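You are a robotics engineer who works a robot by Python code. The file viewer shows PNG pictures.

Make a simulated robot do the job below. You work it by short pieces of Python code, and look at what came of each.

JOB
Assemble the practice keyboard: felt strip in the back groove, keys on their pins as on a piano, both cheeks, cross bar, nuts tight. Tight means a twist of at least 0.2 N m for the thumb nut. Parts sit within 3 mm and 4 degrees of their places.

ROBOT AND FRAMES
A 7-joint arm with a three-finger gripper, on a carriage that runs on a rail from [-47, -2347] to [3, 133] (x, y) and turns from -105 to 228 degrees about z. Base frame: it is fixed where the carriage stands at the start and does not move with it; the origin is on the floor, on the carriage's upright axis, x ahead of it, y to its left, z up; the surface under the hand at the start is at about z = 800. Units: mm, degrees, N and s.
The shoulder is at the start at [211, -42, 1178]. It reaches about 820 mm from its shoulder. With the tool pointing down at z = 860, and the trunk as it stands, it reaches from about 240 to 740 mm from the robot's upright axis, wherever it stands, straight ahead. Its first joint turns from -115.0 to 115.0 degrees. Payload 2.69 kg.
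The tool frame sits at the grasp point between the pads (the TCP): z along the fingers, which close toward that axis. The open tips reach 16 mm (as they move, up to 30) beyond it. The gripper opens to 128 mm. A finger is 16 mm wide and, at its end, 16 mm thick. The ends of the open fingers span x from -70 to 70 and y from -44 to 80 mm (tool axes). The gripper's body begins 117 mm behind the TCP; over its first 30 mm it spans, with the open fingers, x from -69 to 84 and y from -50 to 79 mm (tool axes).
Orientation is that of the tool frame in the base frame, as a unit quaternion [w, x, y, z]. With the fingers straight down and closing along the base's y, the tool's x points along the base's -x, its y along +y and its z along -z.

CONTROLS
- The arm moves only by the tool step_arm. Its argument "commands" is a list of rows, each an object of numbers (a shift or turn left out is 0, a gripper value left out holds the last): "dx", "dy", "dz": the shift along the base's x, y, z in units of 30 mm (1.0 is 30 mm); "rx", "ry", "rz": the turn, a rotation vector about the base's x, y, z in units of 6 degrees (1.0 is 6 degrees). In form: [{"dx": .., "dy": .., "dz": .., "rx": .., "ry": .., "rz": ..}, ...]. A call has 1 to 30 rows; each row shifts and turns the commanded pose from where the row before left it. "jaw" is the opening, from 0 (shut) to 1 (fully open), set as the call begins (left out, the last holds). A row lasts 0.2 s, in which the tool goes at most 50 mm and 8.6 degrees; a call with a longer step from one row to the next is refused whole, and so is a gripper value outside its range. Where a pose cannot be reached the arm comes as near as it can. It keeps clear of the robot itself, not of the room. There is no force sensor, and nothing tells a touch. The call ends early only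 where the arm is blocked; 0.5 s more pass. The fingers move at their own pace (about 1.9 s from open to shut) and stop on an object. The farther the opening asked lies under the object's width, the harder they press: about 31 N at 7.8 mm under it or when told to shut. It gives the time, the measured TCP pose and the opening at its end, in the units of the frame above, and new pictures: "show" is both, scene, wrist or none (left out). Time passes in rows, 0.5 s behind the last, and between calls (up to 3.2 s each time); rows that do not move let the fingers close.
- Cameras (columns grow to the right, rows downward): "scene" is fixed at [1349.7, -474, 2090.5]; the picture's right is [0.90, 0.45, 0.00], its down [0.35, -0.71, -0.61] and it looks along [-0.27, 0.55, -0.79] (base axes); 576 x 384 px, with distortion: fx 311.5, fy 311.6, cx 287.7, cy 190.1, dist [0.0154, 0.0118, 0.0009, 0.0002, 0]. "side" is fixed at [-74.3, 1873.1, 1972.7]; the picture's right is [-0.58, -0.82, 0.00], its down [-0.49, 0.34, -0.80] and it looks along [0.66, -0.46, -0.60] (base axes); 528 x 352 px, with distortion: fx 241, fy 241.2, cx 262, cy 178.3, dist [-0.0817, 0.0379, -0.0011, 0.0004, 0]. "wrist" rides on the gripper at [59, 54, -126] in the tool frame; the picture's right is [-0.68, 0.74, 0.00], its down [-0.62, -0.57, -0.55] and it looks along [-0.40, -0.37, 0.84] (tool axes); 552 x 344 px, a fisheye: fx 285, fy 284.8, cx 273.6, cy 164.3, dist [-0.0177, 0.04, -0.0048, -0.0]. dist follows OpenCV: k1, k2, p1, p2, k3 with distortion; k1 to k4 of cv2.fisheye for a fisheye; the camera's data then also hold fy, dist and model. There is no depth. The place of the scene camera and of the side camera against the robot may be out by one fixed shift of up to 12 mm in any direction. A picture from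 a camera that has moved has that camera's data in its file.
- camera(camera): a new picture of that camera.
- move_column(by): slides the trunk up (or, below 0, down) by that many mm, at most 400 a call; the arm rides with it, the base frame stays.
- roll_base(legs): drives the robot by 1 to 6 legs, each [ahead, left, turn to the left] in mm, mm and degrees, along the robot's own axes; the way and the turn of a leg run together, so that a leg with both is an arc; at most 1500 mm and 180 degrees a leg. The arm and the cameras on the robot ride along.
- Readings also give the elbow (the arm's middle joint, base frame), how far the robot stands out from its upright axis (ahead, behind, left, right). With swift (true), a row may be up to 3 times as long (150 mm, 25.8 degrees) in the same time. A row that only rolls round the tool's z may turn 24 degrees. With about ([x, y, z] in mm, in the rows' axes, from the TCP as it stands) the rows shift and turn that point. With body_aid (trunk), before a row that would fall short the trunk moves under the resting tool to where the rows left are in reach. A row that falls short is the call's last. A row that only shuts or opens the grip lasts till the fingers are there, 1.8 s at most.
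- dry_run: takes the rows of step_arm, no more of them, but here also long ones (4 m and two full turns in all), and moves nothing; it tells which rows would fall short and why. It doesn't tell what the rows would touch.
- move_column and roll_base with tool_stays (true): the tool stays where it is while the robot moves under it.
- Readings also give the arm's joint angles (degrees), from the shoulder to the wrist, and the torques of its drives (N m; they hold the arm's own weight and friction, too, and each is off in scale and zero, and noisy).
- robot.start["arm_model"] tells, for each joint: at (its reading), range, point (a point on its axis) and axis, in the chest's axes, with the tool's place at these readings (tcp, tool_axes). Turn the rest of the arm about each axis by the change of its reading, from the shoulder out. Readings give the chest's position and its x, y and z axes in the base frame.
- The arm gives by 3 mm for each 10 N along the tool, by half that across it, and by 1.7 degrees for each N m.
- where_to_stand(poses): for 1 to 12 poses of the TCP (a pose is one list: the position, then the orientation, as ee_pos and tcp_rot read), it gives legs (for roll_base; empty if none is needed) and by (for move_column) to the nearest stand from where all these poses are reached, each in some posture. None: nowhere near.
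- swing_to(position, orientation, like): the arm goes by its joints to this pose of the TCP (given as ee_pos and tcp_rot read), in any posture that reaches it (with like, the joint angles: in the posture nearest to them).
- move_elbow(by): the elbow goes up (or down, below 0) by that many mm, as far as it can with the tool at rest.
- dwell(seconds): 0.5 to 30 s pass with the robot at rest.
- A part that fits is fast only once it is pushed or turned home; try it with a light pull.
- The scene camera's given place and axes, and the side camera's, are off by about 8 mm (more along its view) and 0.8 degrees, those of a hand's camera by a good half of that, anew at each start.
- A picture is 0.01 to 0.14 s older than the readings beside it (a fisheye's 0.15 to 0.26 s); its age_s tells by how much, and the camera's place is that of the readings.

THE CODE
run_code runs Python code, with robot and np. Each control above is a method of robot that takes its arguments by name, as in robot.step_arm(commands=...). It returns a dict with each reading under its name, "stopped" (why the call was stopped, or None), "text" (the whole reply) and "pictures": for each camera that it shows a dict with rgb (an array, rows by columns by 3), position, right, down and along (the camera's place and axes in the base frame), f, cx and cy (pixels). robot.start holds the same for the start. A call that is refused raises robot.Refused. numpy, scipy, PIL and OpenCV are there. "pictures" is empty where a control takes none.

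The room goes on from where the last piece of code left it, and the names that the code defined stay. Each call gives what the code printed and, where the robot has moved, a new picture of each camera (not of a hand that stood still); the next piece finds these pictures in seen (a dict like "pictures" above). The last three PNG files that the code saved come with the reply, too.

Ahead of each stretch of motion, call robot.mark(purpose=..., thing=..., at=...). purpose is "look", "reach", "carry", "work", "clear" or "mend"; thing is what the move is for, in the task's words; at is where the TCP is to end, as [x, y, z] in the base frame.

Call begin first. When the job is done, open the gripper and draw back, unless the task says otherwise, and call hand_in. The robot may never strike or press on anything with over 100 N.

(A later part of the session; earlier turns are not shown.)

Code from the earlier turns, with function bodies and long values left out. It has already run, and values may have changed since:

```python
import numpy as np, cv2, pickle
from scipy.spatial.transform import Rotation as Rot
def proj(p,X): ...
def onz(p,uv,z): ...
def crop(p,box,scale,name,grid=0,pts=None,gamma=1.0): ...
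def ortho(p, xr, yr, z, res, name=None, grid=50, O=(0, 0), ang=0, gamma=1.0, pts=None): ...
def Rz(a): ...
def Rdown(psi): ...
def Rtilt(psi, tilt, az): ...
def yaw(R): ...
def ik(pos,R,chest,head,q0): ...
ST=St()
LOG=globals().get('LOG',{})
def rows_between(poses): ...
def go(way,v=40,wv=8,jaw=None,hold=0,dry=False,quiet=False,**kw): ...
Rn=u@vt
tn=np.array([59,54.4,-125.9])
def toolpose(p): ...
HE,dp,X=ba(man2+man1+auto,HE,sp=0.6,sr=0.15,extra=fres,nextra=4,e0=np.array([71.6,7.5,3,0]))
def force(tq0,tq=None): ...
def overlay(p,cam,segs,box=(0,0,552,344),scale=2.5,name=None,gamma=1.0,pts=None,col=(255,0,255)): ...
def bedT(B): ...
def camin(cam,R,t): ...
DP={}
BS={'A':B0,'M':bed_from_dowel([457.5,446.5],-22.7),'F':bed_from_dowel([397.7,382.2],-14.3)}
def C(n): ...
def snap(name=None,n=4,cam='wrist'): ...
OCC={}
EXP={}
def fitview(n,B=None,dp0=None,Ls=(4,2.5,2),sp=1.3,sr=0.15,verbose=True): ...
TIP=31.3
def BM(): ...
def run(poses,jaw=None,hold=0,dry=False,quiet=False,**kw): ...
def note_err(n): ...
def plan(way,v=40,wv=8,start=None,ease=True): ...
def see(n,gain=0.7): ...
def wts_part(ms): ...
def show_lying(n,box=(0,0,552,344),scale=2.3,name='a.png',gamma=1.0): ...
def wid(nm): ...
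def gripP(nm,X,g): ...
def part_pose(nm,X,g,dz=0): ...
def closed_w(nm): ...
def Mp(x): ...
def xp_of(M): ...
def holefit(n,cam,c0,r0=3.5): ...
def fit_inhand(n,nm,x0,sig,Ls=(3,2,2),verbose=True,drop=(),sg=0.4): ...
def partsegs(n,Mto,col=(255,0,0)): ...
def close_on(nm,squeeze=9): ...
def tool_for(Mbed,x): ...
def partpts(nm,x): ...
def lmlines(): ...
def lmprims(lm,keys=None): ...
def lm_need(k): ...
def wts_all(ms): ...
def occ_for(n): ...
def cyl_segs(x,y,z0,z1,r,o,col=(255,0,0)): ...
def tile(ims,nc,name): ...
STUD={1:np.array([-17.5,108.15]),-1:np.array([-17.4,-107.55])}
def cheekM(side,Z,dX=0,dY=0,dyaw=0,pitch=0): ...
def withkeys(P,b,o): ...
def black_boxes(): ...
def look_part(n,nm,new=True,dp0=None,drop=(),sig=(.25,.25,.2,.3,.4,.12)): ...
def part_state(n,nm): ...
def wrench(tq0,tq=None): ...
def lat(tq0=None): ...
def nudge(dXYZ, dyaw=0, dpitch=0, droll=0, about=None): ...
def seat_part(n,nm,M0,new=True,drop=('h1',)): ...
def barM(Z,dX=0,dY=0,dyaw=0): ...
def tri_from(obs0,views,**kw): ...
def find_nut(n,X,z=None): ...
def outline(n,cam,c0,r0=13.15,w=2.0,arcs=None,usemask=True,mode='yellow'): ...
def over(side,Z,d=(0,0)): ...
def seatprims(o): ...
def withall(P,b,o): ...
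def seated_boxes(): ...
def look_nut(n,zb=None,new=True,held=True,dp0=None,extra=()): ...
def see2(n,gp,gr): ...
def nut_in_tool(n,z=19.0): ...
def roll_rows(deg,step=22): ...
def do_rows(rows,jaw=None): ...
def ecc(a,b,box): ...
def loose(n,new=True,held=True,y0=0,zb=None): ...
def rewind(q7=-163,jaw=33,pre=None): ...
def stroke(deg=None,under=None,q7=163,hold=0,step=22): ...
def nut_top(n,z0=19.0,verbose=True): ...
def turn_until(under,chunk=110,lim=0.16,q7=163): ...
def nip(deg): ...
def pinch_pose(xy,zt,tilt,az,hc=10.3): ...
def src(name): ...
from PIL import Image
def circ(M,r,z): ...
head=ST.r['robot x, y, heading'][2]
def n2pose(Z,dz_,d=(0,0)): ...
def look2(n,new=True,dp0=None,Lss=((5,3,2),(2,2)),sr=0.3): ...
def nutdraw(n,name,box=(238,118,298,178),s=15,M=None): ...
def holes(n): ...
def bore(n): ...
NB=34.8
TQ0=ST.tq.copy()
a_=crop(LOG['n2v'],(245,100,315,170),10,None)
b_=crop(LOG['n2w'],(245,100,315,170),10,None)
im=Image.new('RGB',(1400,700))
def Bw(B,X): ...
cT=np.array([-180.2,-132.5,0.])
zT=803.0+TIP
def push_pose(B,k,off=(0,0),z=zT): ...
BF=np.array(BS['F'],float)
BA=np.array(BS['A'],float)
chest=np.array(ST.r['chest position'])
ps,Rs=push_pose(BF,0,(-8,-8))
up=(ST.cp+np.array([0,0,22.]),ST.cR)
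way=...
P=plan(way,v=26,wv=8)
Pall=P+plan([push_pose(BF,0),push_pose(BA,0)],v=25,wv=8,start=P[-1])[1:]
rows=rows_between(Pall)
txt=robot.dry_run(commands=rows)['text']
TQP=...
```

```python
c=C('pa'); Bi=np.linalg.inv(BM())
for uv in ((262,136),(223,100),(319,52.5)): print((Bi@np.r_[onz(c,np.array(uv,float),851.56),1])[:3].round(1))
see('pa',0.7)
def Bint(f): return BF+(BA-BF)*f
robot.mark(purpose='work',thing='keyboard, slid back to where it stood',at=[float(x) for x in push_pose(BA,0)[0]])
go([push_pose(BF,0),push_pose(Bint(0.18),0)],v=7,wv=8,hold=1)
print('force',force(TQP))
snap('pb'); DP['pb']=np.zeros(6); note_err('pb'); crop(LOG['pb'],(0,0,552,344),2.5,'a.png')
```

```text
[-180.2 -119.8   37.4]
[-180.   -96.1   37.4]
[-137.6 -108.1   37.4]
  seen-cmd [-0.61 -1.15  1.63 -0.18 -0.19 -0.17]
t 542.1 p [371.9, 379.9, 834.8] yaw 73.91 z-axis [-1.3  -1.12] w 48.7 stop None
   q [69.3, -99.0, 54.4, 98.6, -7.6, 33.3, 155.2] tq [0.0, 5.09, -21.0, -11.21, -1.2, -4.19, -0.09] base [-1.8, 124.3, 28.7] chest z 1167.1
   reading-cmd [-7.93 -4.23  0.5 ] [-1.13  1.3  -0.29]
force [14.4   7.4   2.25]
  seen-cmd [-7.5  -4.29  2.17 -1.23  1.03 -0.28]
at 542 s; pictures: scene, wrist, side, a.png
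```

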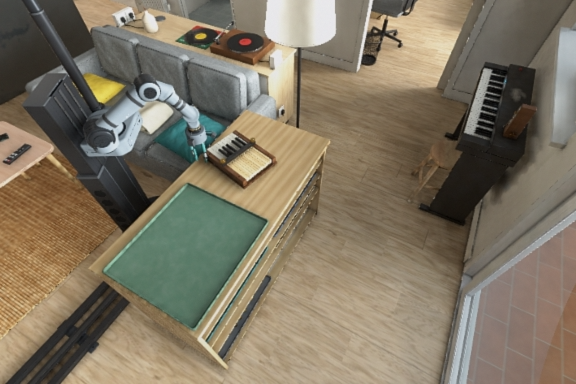

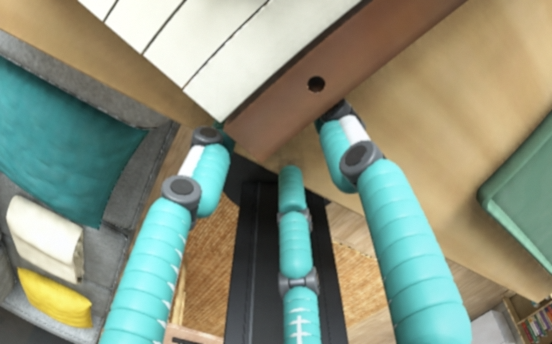

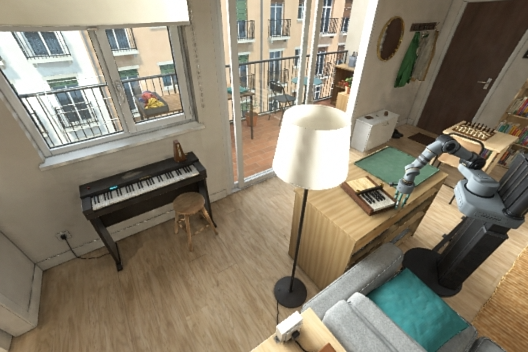

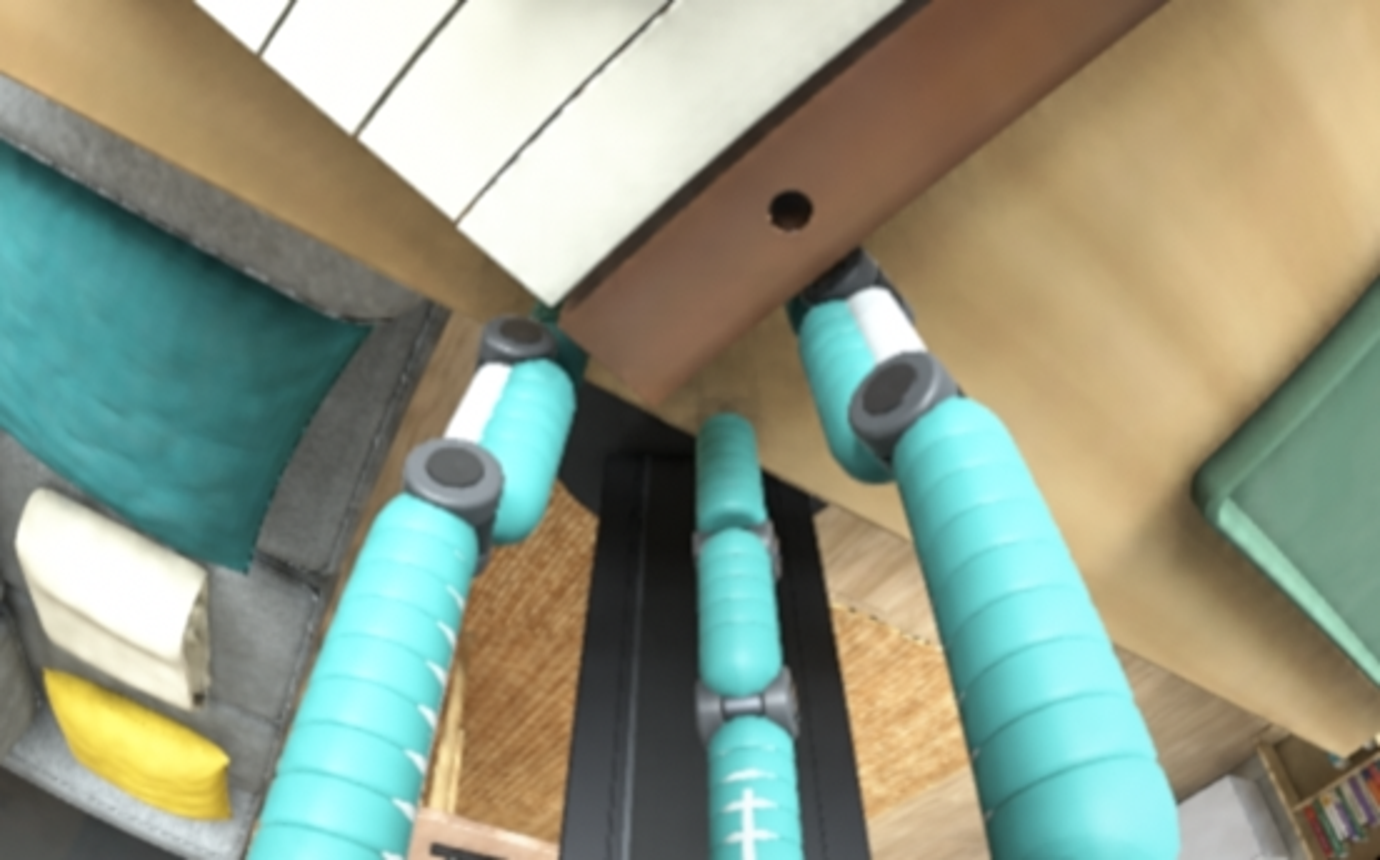

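```python
def cornerpose(n,uvc,uvh,uve):
    c=C(n); Pc,Ph,Pe=[onz(c,np.array(u,float),851.56) for u in (uvc,uvh,uve)]
    Ph=holefit(n,c,Ph,3.2)[0]
    d=Pe-Pc; y=np.degrees(np.arctan2(d[1],d[0])); o=Ph-Rz(y)@np.array([-137.4,-107.9,37.4])
    print(n,'bed',o.round(1),'yaw %.1f'%y,'corner in bed',(Rz(y).T@(Pc-o)).round(1)); return np.r_[o,y]
b=cornerpose('pb',(265,162),(316,84),(467,0.5)); print(Bint(.18))
print('tcp in bed',Rz(b[3]).T@(ST.p-b[:3]),'rel yaw',yaw(ST.R)-b[3]-89.6)
go([push_pose(Bint(0.4),0),push_pose(Bint(0.7),0),push_pose(Bint(1.0),0)],v=11,wv=8,hold=2)
print('force',force(TQP))
snap('pc'); DP['pc']=np.zeros(6); note_err('pc'); crop(LOG['pc'],(0,0,552,344),2.5,'a.png')
```

```text
pb bed [579.5 462.  814.2] yaw -14.8 corner in bed [-179.5 -120.8   37.4]
[588.76 463.97 814.16 -15.41]
tcp in bed [-179.87 -132.29   20.64] rel yaw -0.935719769489765
t 545.8 p [472.0, 501.4, 832.6] yaw 59.75 z-axis [-1.18 -0.94] w 48.1 stop None
   q [41.3, -67.4, 67.4, 65.5, -14.4, 56.7, 159.6] tq [1.29, 4.63, -23.08, -11.42, -1.9, -4.33, -0.32] base [-1.8, 124.3, 28.7] chest z 1167.0
   reading-cmd [-10.31  -3.08  -1.7 ] [-0.95  1.17 -0.53]
force [14.5   6.92  6.35]
  seen-cmd [-10.24  -1.05  -0.92  -0.87   1.33  -0.58]
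at 546 s; pictures: scene, wrist, side, a.png
```

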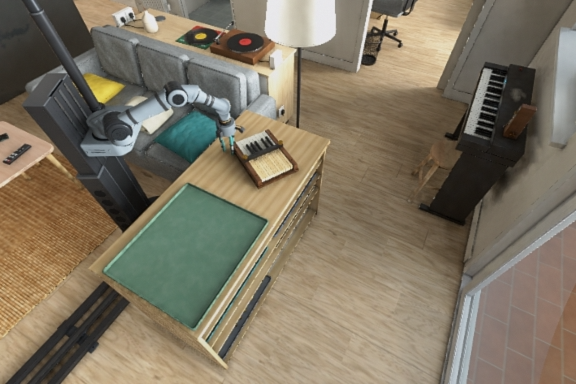

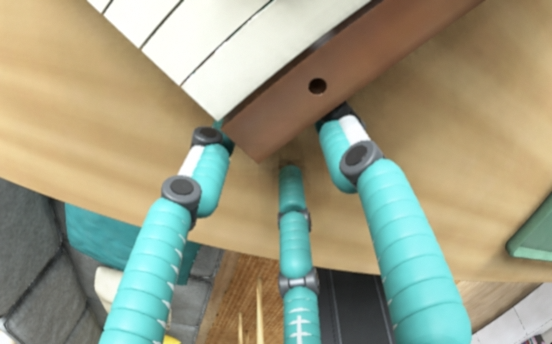

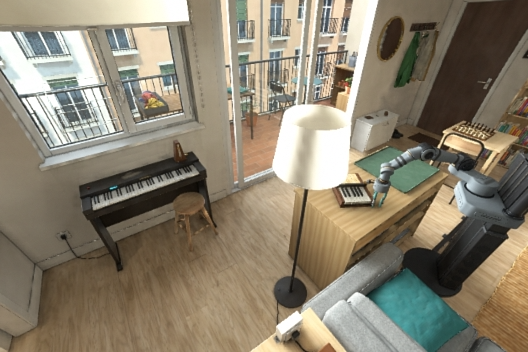

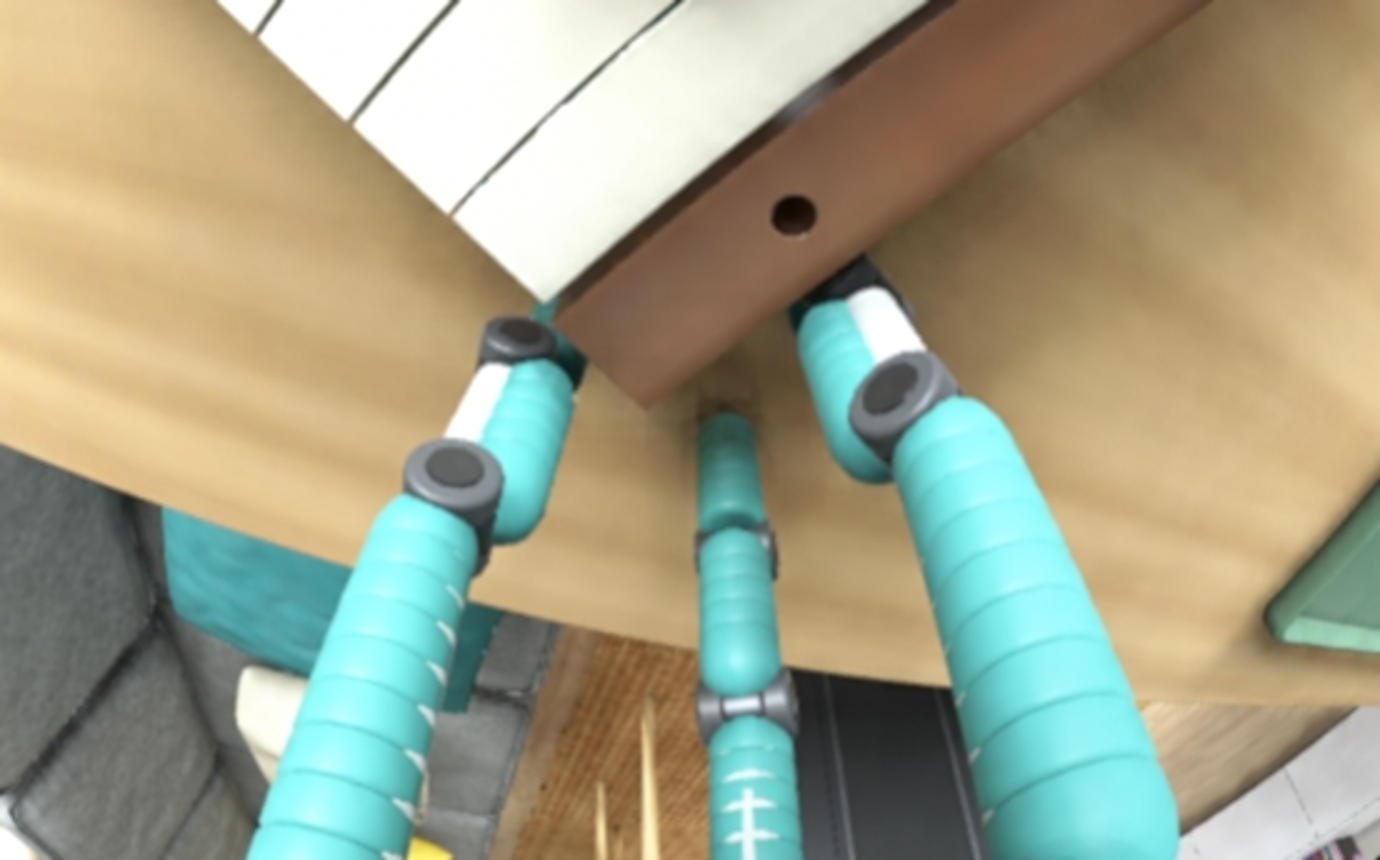

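```python
b=cornerpose('pc',(258,163),(317,86),(484,0.5)); print('first place',BA,'off by',np.linalg.norm(b[:2]-BA[:2]).round(1))
corn=np.array([Bw(b,(x,y,z)) for x,y,z in ((-188,-125,0),(-188,125,0),(151,125,37),(151,-125,37),(-17,-108,74),(-17,108,74),(-180,0,33),(140,0,33))])
def viewpts(p,R):
    q=dict(LOG['pc']); Rc=Rot.from_rotvec(np.radians(HE[3:6])).as_matrix()@Rn@R.T
    q.update(position=p+R@(tn+HE[:3]),right=Rc[0],down=Rc[1],along=Rc[2]); return proj(q,corn)
for p,psi,t,a_ in (((450,480,1010),150,0,0),((450,480,1010),180,0,0),((450,480,1010),200,0,0),((450,460,1010),140,20,10),((450,460,1000),160,15,10),((470,460,1020),120,25,10)):
    print(p,psi,t,viewpts(np.array(p,float),Rtilt(psi,t,a_)).round(0).astype(int).tolist())
```

```text
pc bed [694.6 523.1 814.2] yaw -32.0 corner in bed [-180.2 -119.9   37.4]
first place [704.31 531.74 814.16 -29.33] off by 13.0
(450, 480, 1010) 150 0 [[304, 43], [467, -70], [549, 142], [431, 225], [412, 168], [546, 69], [406, -15], [491, 178]]
(450, 480, 1010) 180 0 [[313, 59], [493, 45], [465, 239], [337, 267], [350, 211], [494, 182], [426, 61], [405, 249]]
(450, 480, 1010) 200 0 [[314, 70], [476, 113], [396, 279], [269, 273], [302, 224], [440, 234], [416, 108], [339, 273]]
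(450, 460, 1010) 140 20 [[239, 25], [364, -117], [484, 54], [406, 163], [378, 112], [467, -11], [325, -56], [445, 102]]
(450, 460, 1000) 160 15 [[275, 20], [442, -63], [484, 133], [377, 207], [372, 152], [494, 69], [387, -23], [433, 163]]
(470, 460, 1020) 120 25 [[195, 53], [257, -125], [449, -16], [412, 121], [356, 83], [398, -72], [240, -53], [428, 47]]
at 546 s; pictures: none, as the robot has not moved
```

```python
for p,psi,t,a_ in (((500,520,1010),170,12,25),((520,530,1020),170,10,30),((520,540,1020),160,10,30),((540,540,1020),170,5,30),((560,560,1020),170,0,30),((560,560,1020),150,5,0)):
    R=Rtilt(psi,t,a_); q,e=ik(np.array(p,float),R,chest,head,ST.q-np.array([0,0,0,0,0,0,100]))
    print(p,psi,t,viewpts(np.array(p,float),R).round(0).astype(int).tolist(),q.round(0),round(e,1))
```

```text
(500, 520, 1010) 170 12 [[219, 49], [410, -17], [436, 186], [311, 245], [298, 191], [447, 124], [335, 18], [376, 210]] [ 45. -74.  45.  70. -26.  65.  54.] 0.0
(520, 530, 1020) 170 10 [[205, 49], [397, -19], [431, 189], [301, 246], [282, 189], [437, 123], [317, 17], [367, 212]] [ 39. -65.  46.  64. -25.  72.  47.] 0.0
(520, 540, 1020) 160 10 [[200, 69], [378, -33], [451, 170], [328, 245], [297, 193], [443, 104], [302, 19], [389, 203]] [ 37. -63.  47.  62. -25.  73.  57.] 0.0
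(540, 540, 1020) 170 5 [[202, 47], [400, -20], [436, 199], [298, 249], [273, 189], [439, 129], [312, 15], [368, 219]] [ 27. -49.  51.  54. -26.  84.  37.] 0.0
(560, 560, 1020) 170 0 [[195, 51], [396, -17], [435, 212], [290, 255], [259, 194], [434, 139], [299, 20], [362, 229]] [  8. -24.  59.  36. -32. 102.  23.] 0.0
(560, 560, 1020) 150 5 [[182, 77], [345, -61], [468, 148], [341, 234], [289, 188], [440, 78], [264, 12], [402, 188]] [ 15. -35.  56.  43. -31.  93.  52.] 0.0
at 546 s; pictures: none, as the robot has not moved
```

```python
nb=Rz(b[3])@np.array([.6,.8,0]); pe=np.array([500,515,1020.]); Re=Rtilt(180,10,20)
p_back=ST.cp-nb*30+np.array([0,0,6.])
robot.mark(purpose='clear',thing='keyboard',at=[float(x) for x in pe])
way=[(p_back,ST.cR),(p_back+np.array([-3,-3,60.]),Rdown(yaw(ST.cR)+12)),(np.array([470,495,965.]),Rtilt(120,4,20)),(pe,Re)]
P=plan(way,v=22,wv=8.2); print(len(P))
run(P[:4],quiet=True); print(ST.p,force(TQP))
run(P[3:],jaw=1.0,hold=2)
snap('fin',n=6); DP['fin']=np.zeros(6); crop(LOG['fin'],(130,0,500,290),3.6,'a.png')
```

```text
20
[450.5 493.1 865. ] [0.05 0.04 6.89]
t 550.6 p [498.5, 518.2, 1020.4] yaw 179.83 z-axis [9.58 3.32] w 128.2 stop None
   q [37.0, -64.9, 41.1, 73.9, -25.7, 67.1, 41.9] tq [-1.29, 1.4, -16.53, -6.71, -0.34, -0.44, -0.08] base [-1.8, 124.3, 28.7] chest z 1169.2
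   reading-cmd [-1.5  3.2  0.4] [-0.1  -0.25  0.1 ]
at 551 s; pictures: scene, wrist, side, a.png
```

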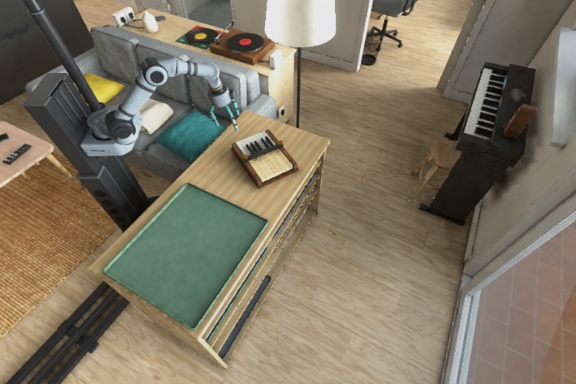

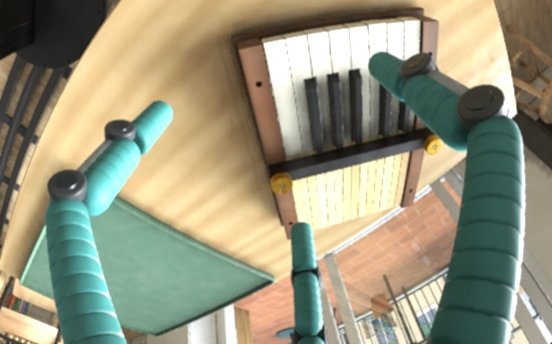

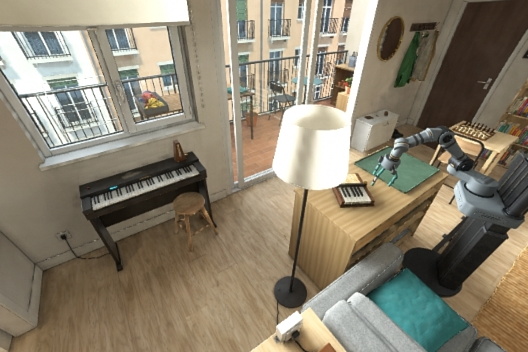

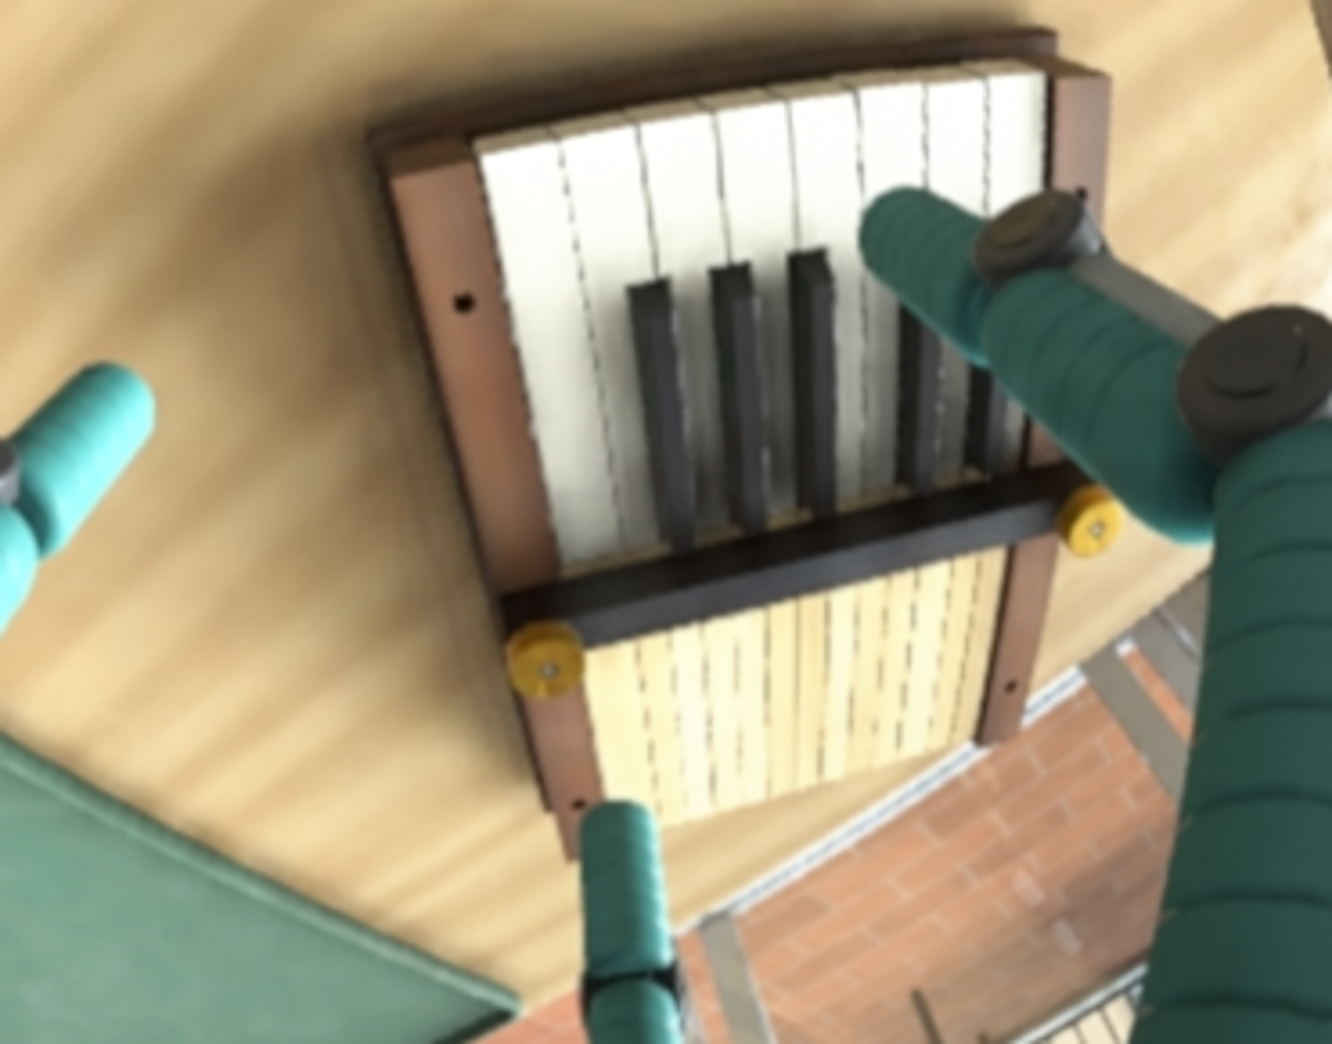

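```python
BS['G']=b.copy(); BSF_old=BS['F'].copy(); BS['F']=b.copy()
n='fin'; EXP[n]=withall; OCC[n]=seated_boxes()
d=fitview(n,Ls=(5,3,2,2),sp=4,sr=np.array([.3,.3,1.5]))
c=C(n)
print('bed origin by the arm\'s own pose',(toolpose(LOG[n])[0]+Rot.from_rotvec(np.radians(-d[3:])).as_matrix()@(b[:3]-c['T'])).round(1),'yaw',round(b[3]-d[5],1),'first',BA)
e=[]
cam=camin(c,*bedT(b))
segs=[(np.array([-180,-94,31.3]),np.array([-180,94,31.3])),(np.array([140,-94,33.2]),np.array([140,94,33.2]))]
for s_ in (1,-1):
    for z_ in (59.4,73.9):
        pts=np.c_[STUD[s_][0]+13*np.cos(np.arange(13)*np.pi/6),STUD[s_][1]+13*np.sin(np.arange(13)*np.pi/6),np.full(13,z_)]
        segs+=[(pts[i],pts[i+1]) for i in range(12)] if z_>60 else []
overlay(LOG[n],cam,segs+[v[:2] for k,v in LOG[n]['prims'].items() if k[:2] in('c1','c2','ba')],(215,0,465,255),4.5,'a.png',1.0,col=(255,0,0))
s0=robot.start['pictures']; 
for cam_,nm in (('scene','b.png'),('side','c.png')):
    now=snap(None,cam=cam_)['rgb']; a0=s0[cam_]['rgb']
    im=Image.fromarray(np.vstack([a0,now])); im.resize((int(im.width*1.8),int(im.height*1.8)),Image.LANCZOS).save(nm)
```

```text
fin dp [-0.46  0.53  0.03 -0.08 -0.2   0.22] sd [0.2  0.31 0.35] n 365 mad 0.26
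bed origin by the arm's own pose [694.4 522.1 813.4] yaw -32.2 first [704.31 531.74 814.16 -29.33]
at 551 s; pictures: a.png, b.png, c.png
```

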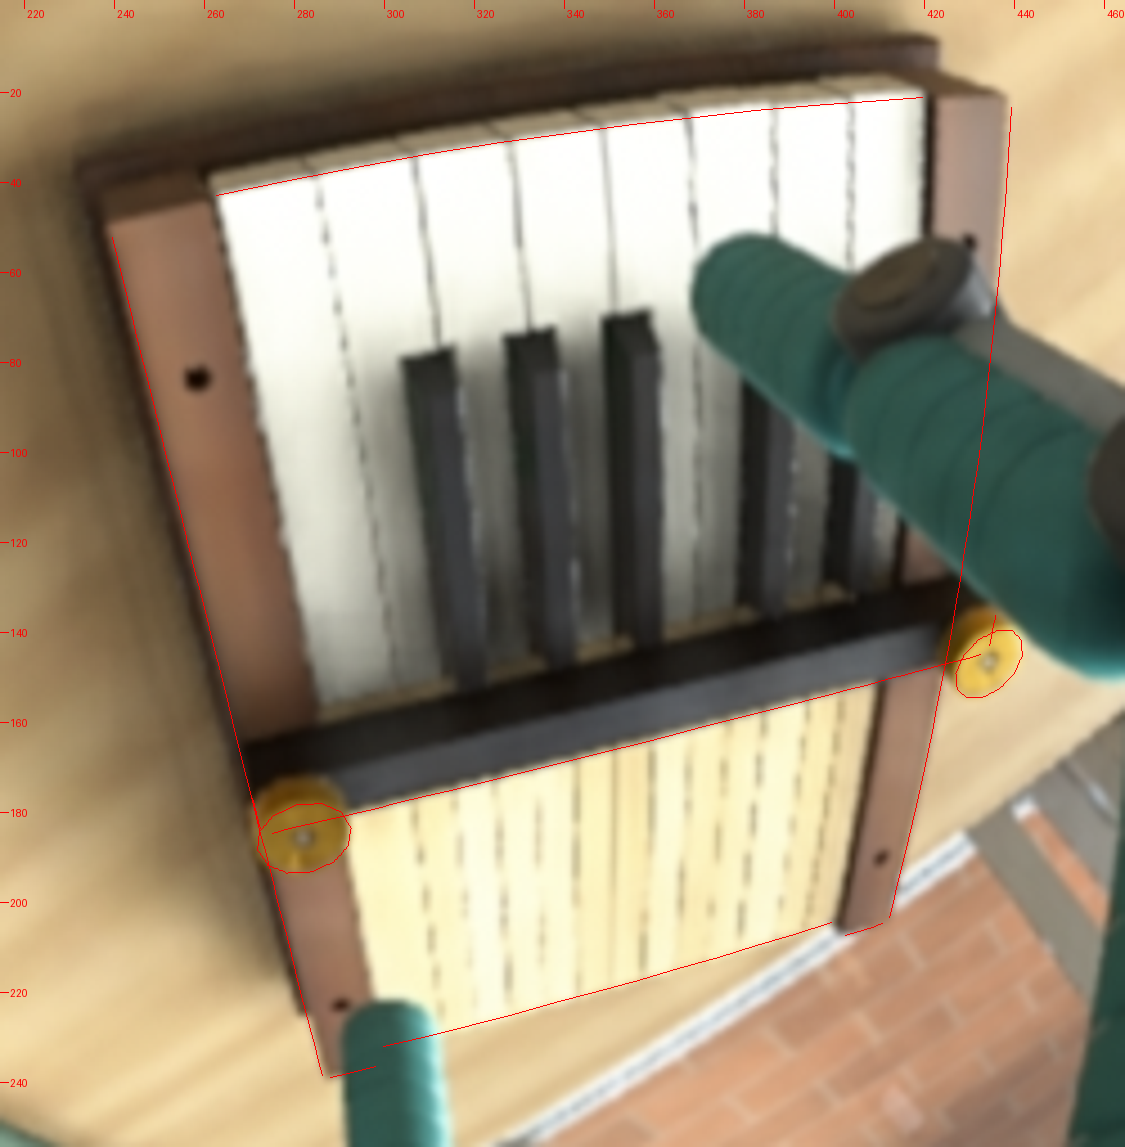

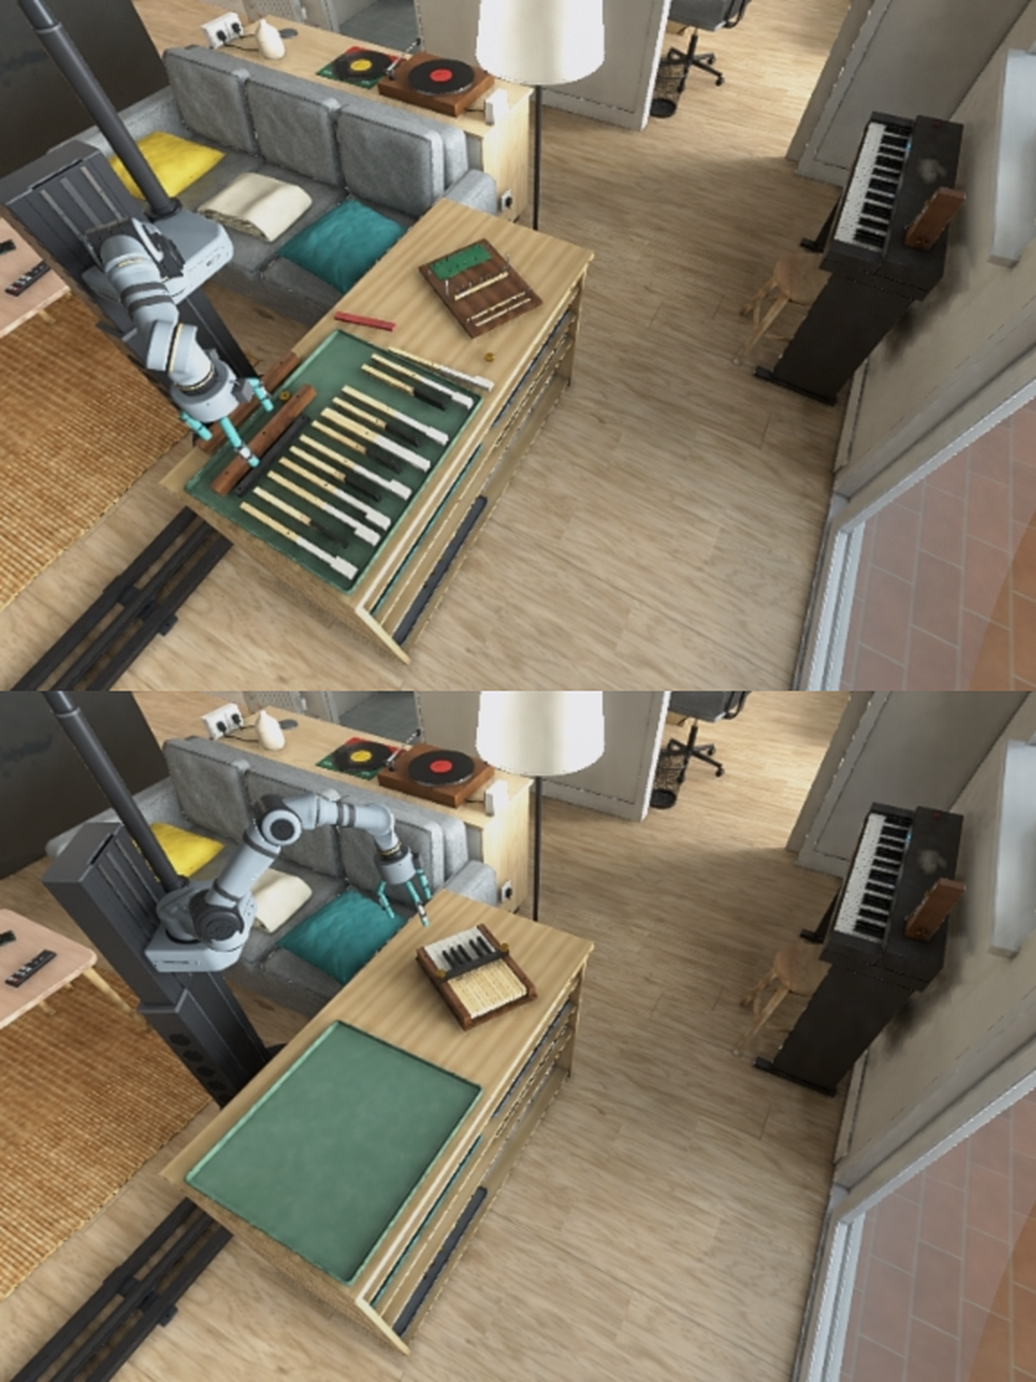

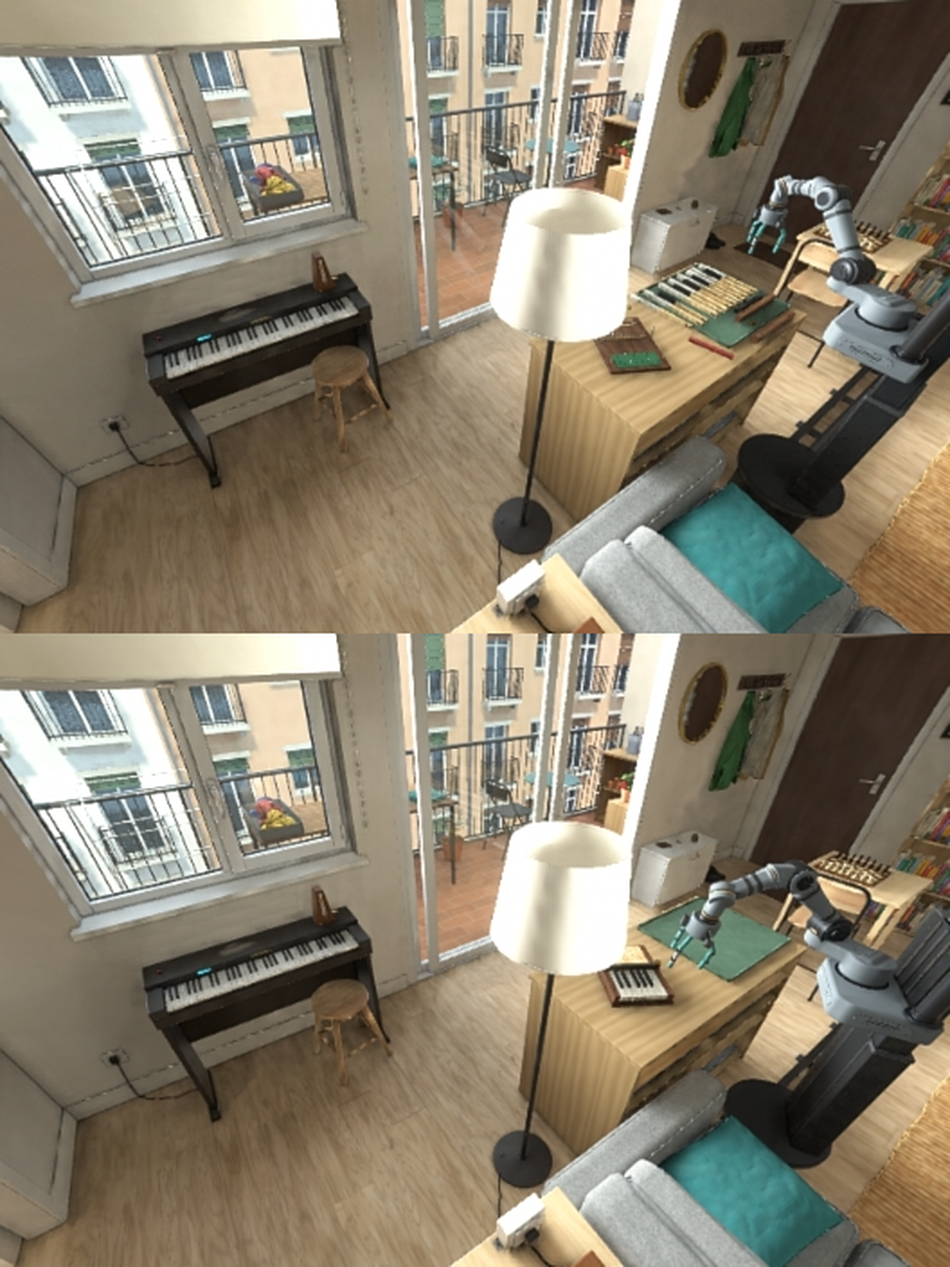

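Request:
hand_in()

```text
Handed in.
```

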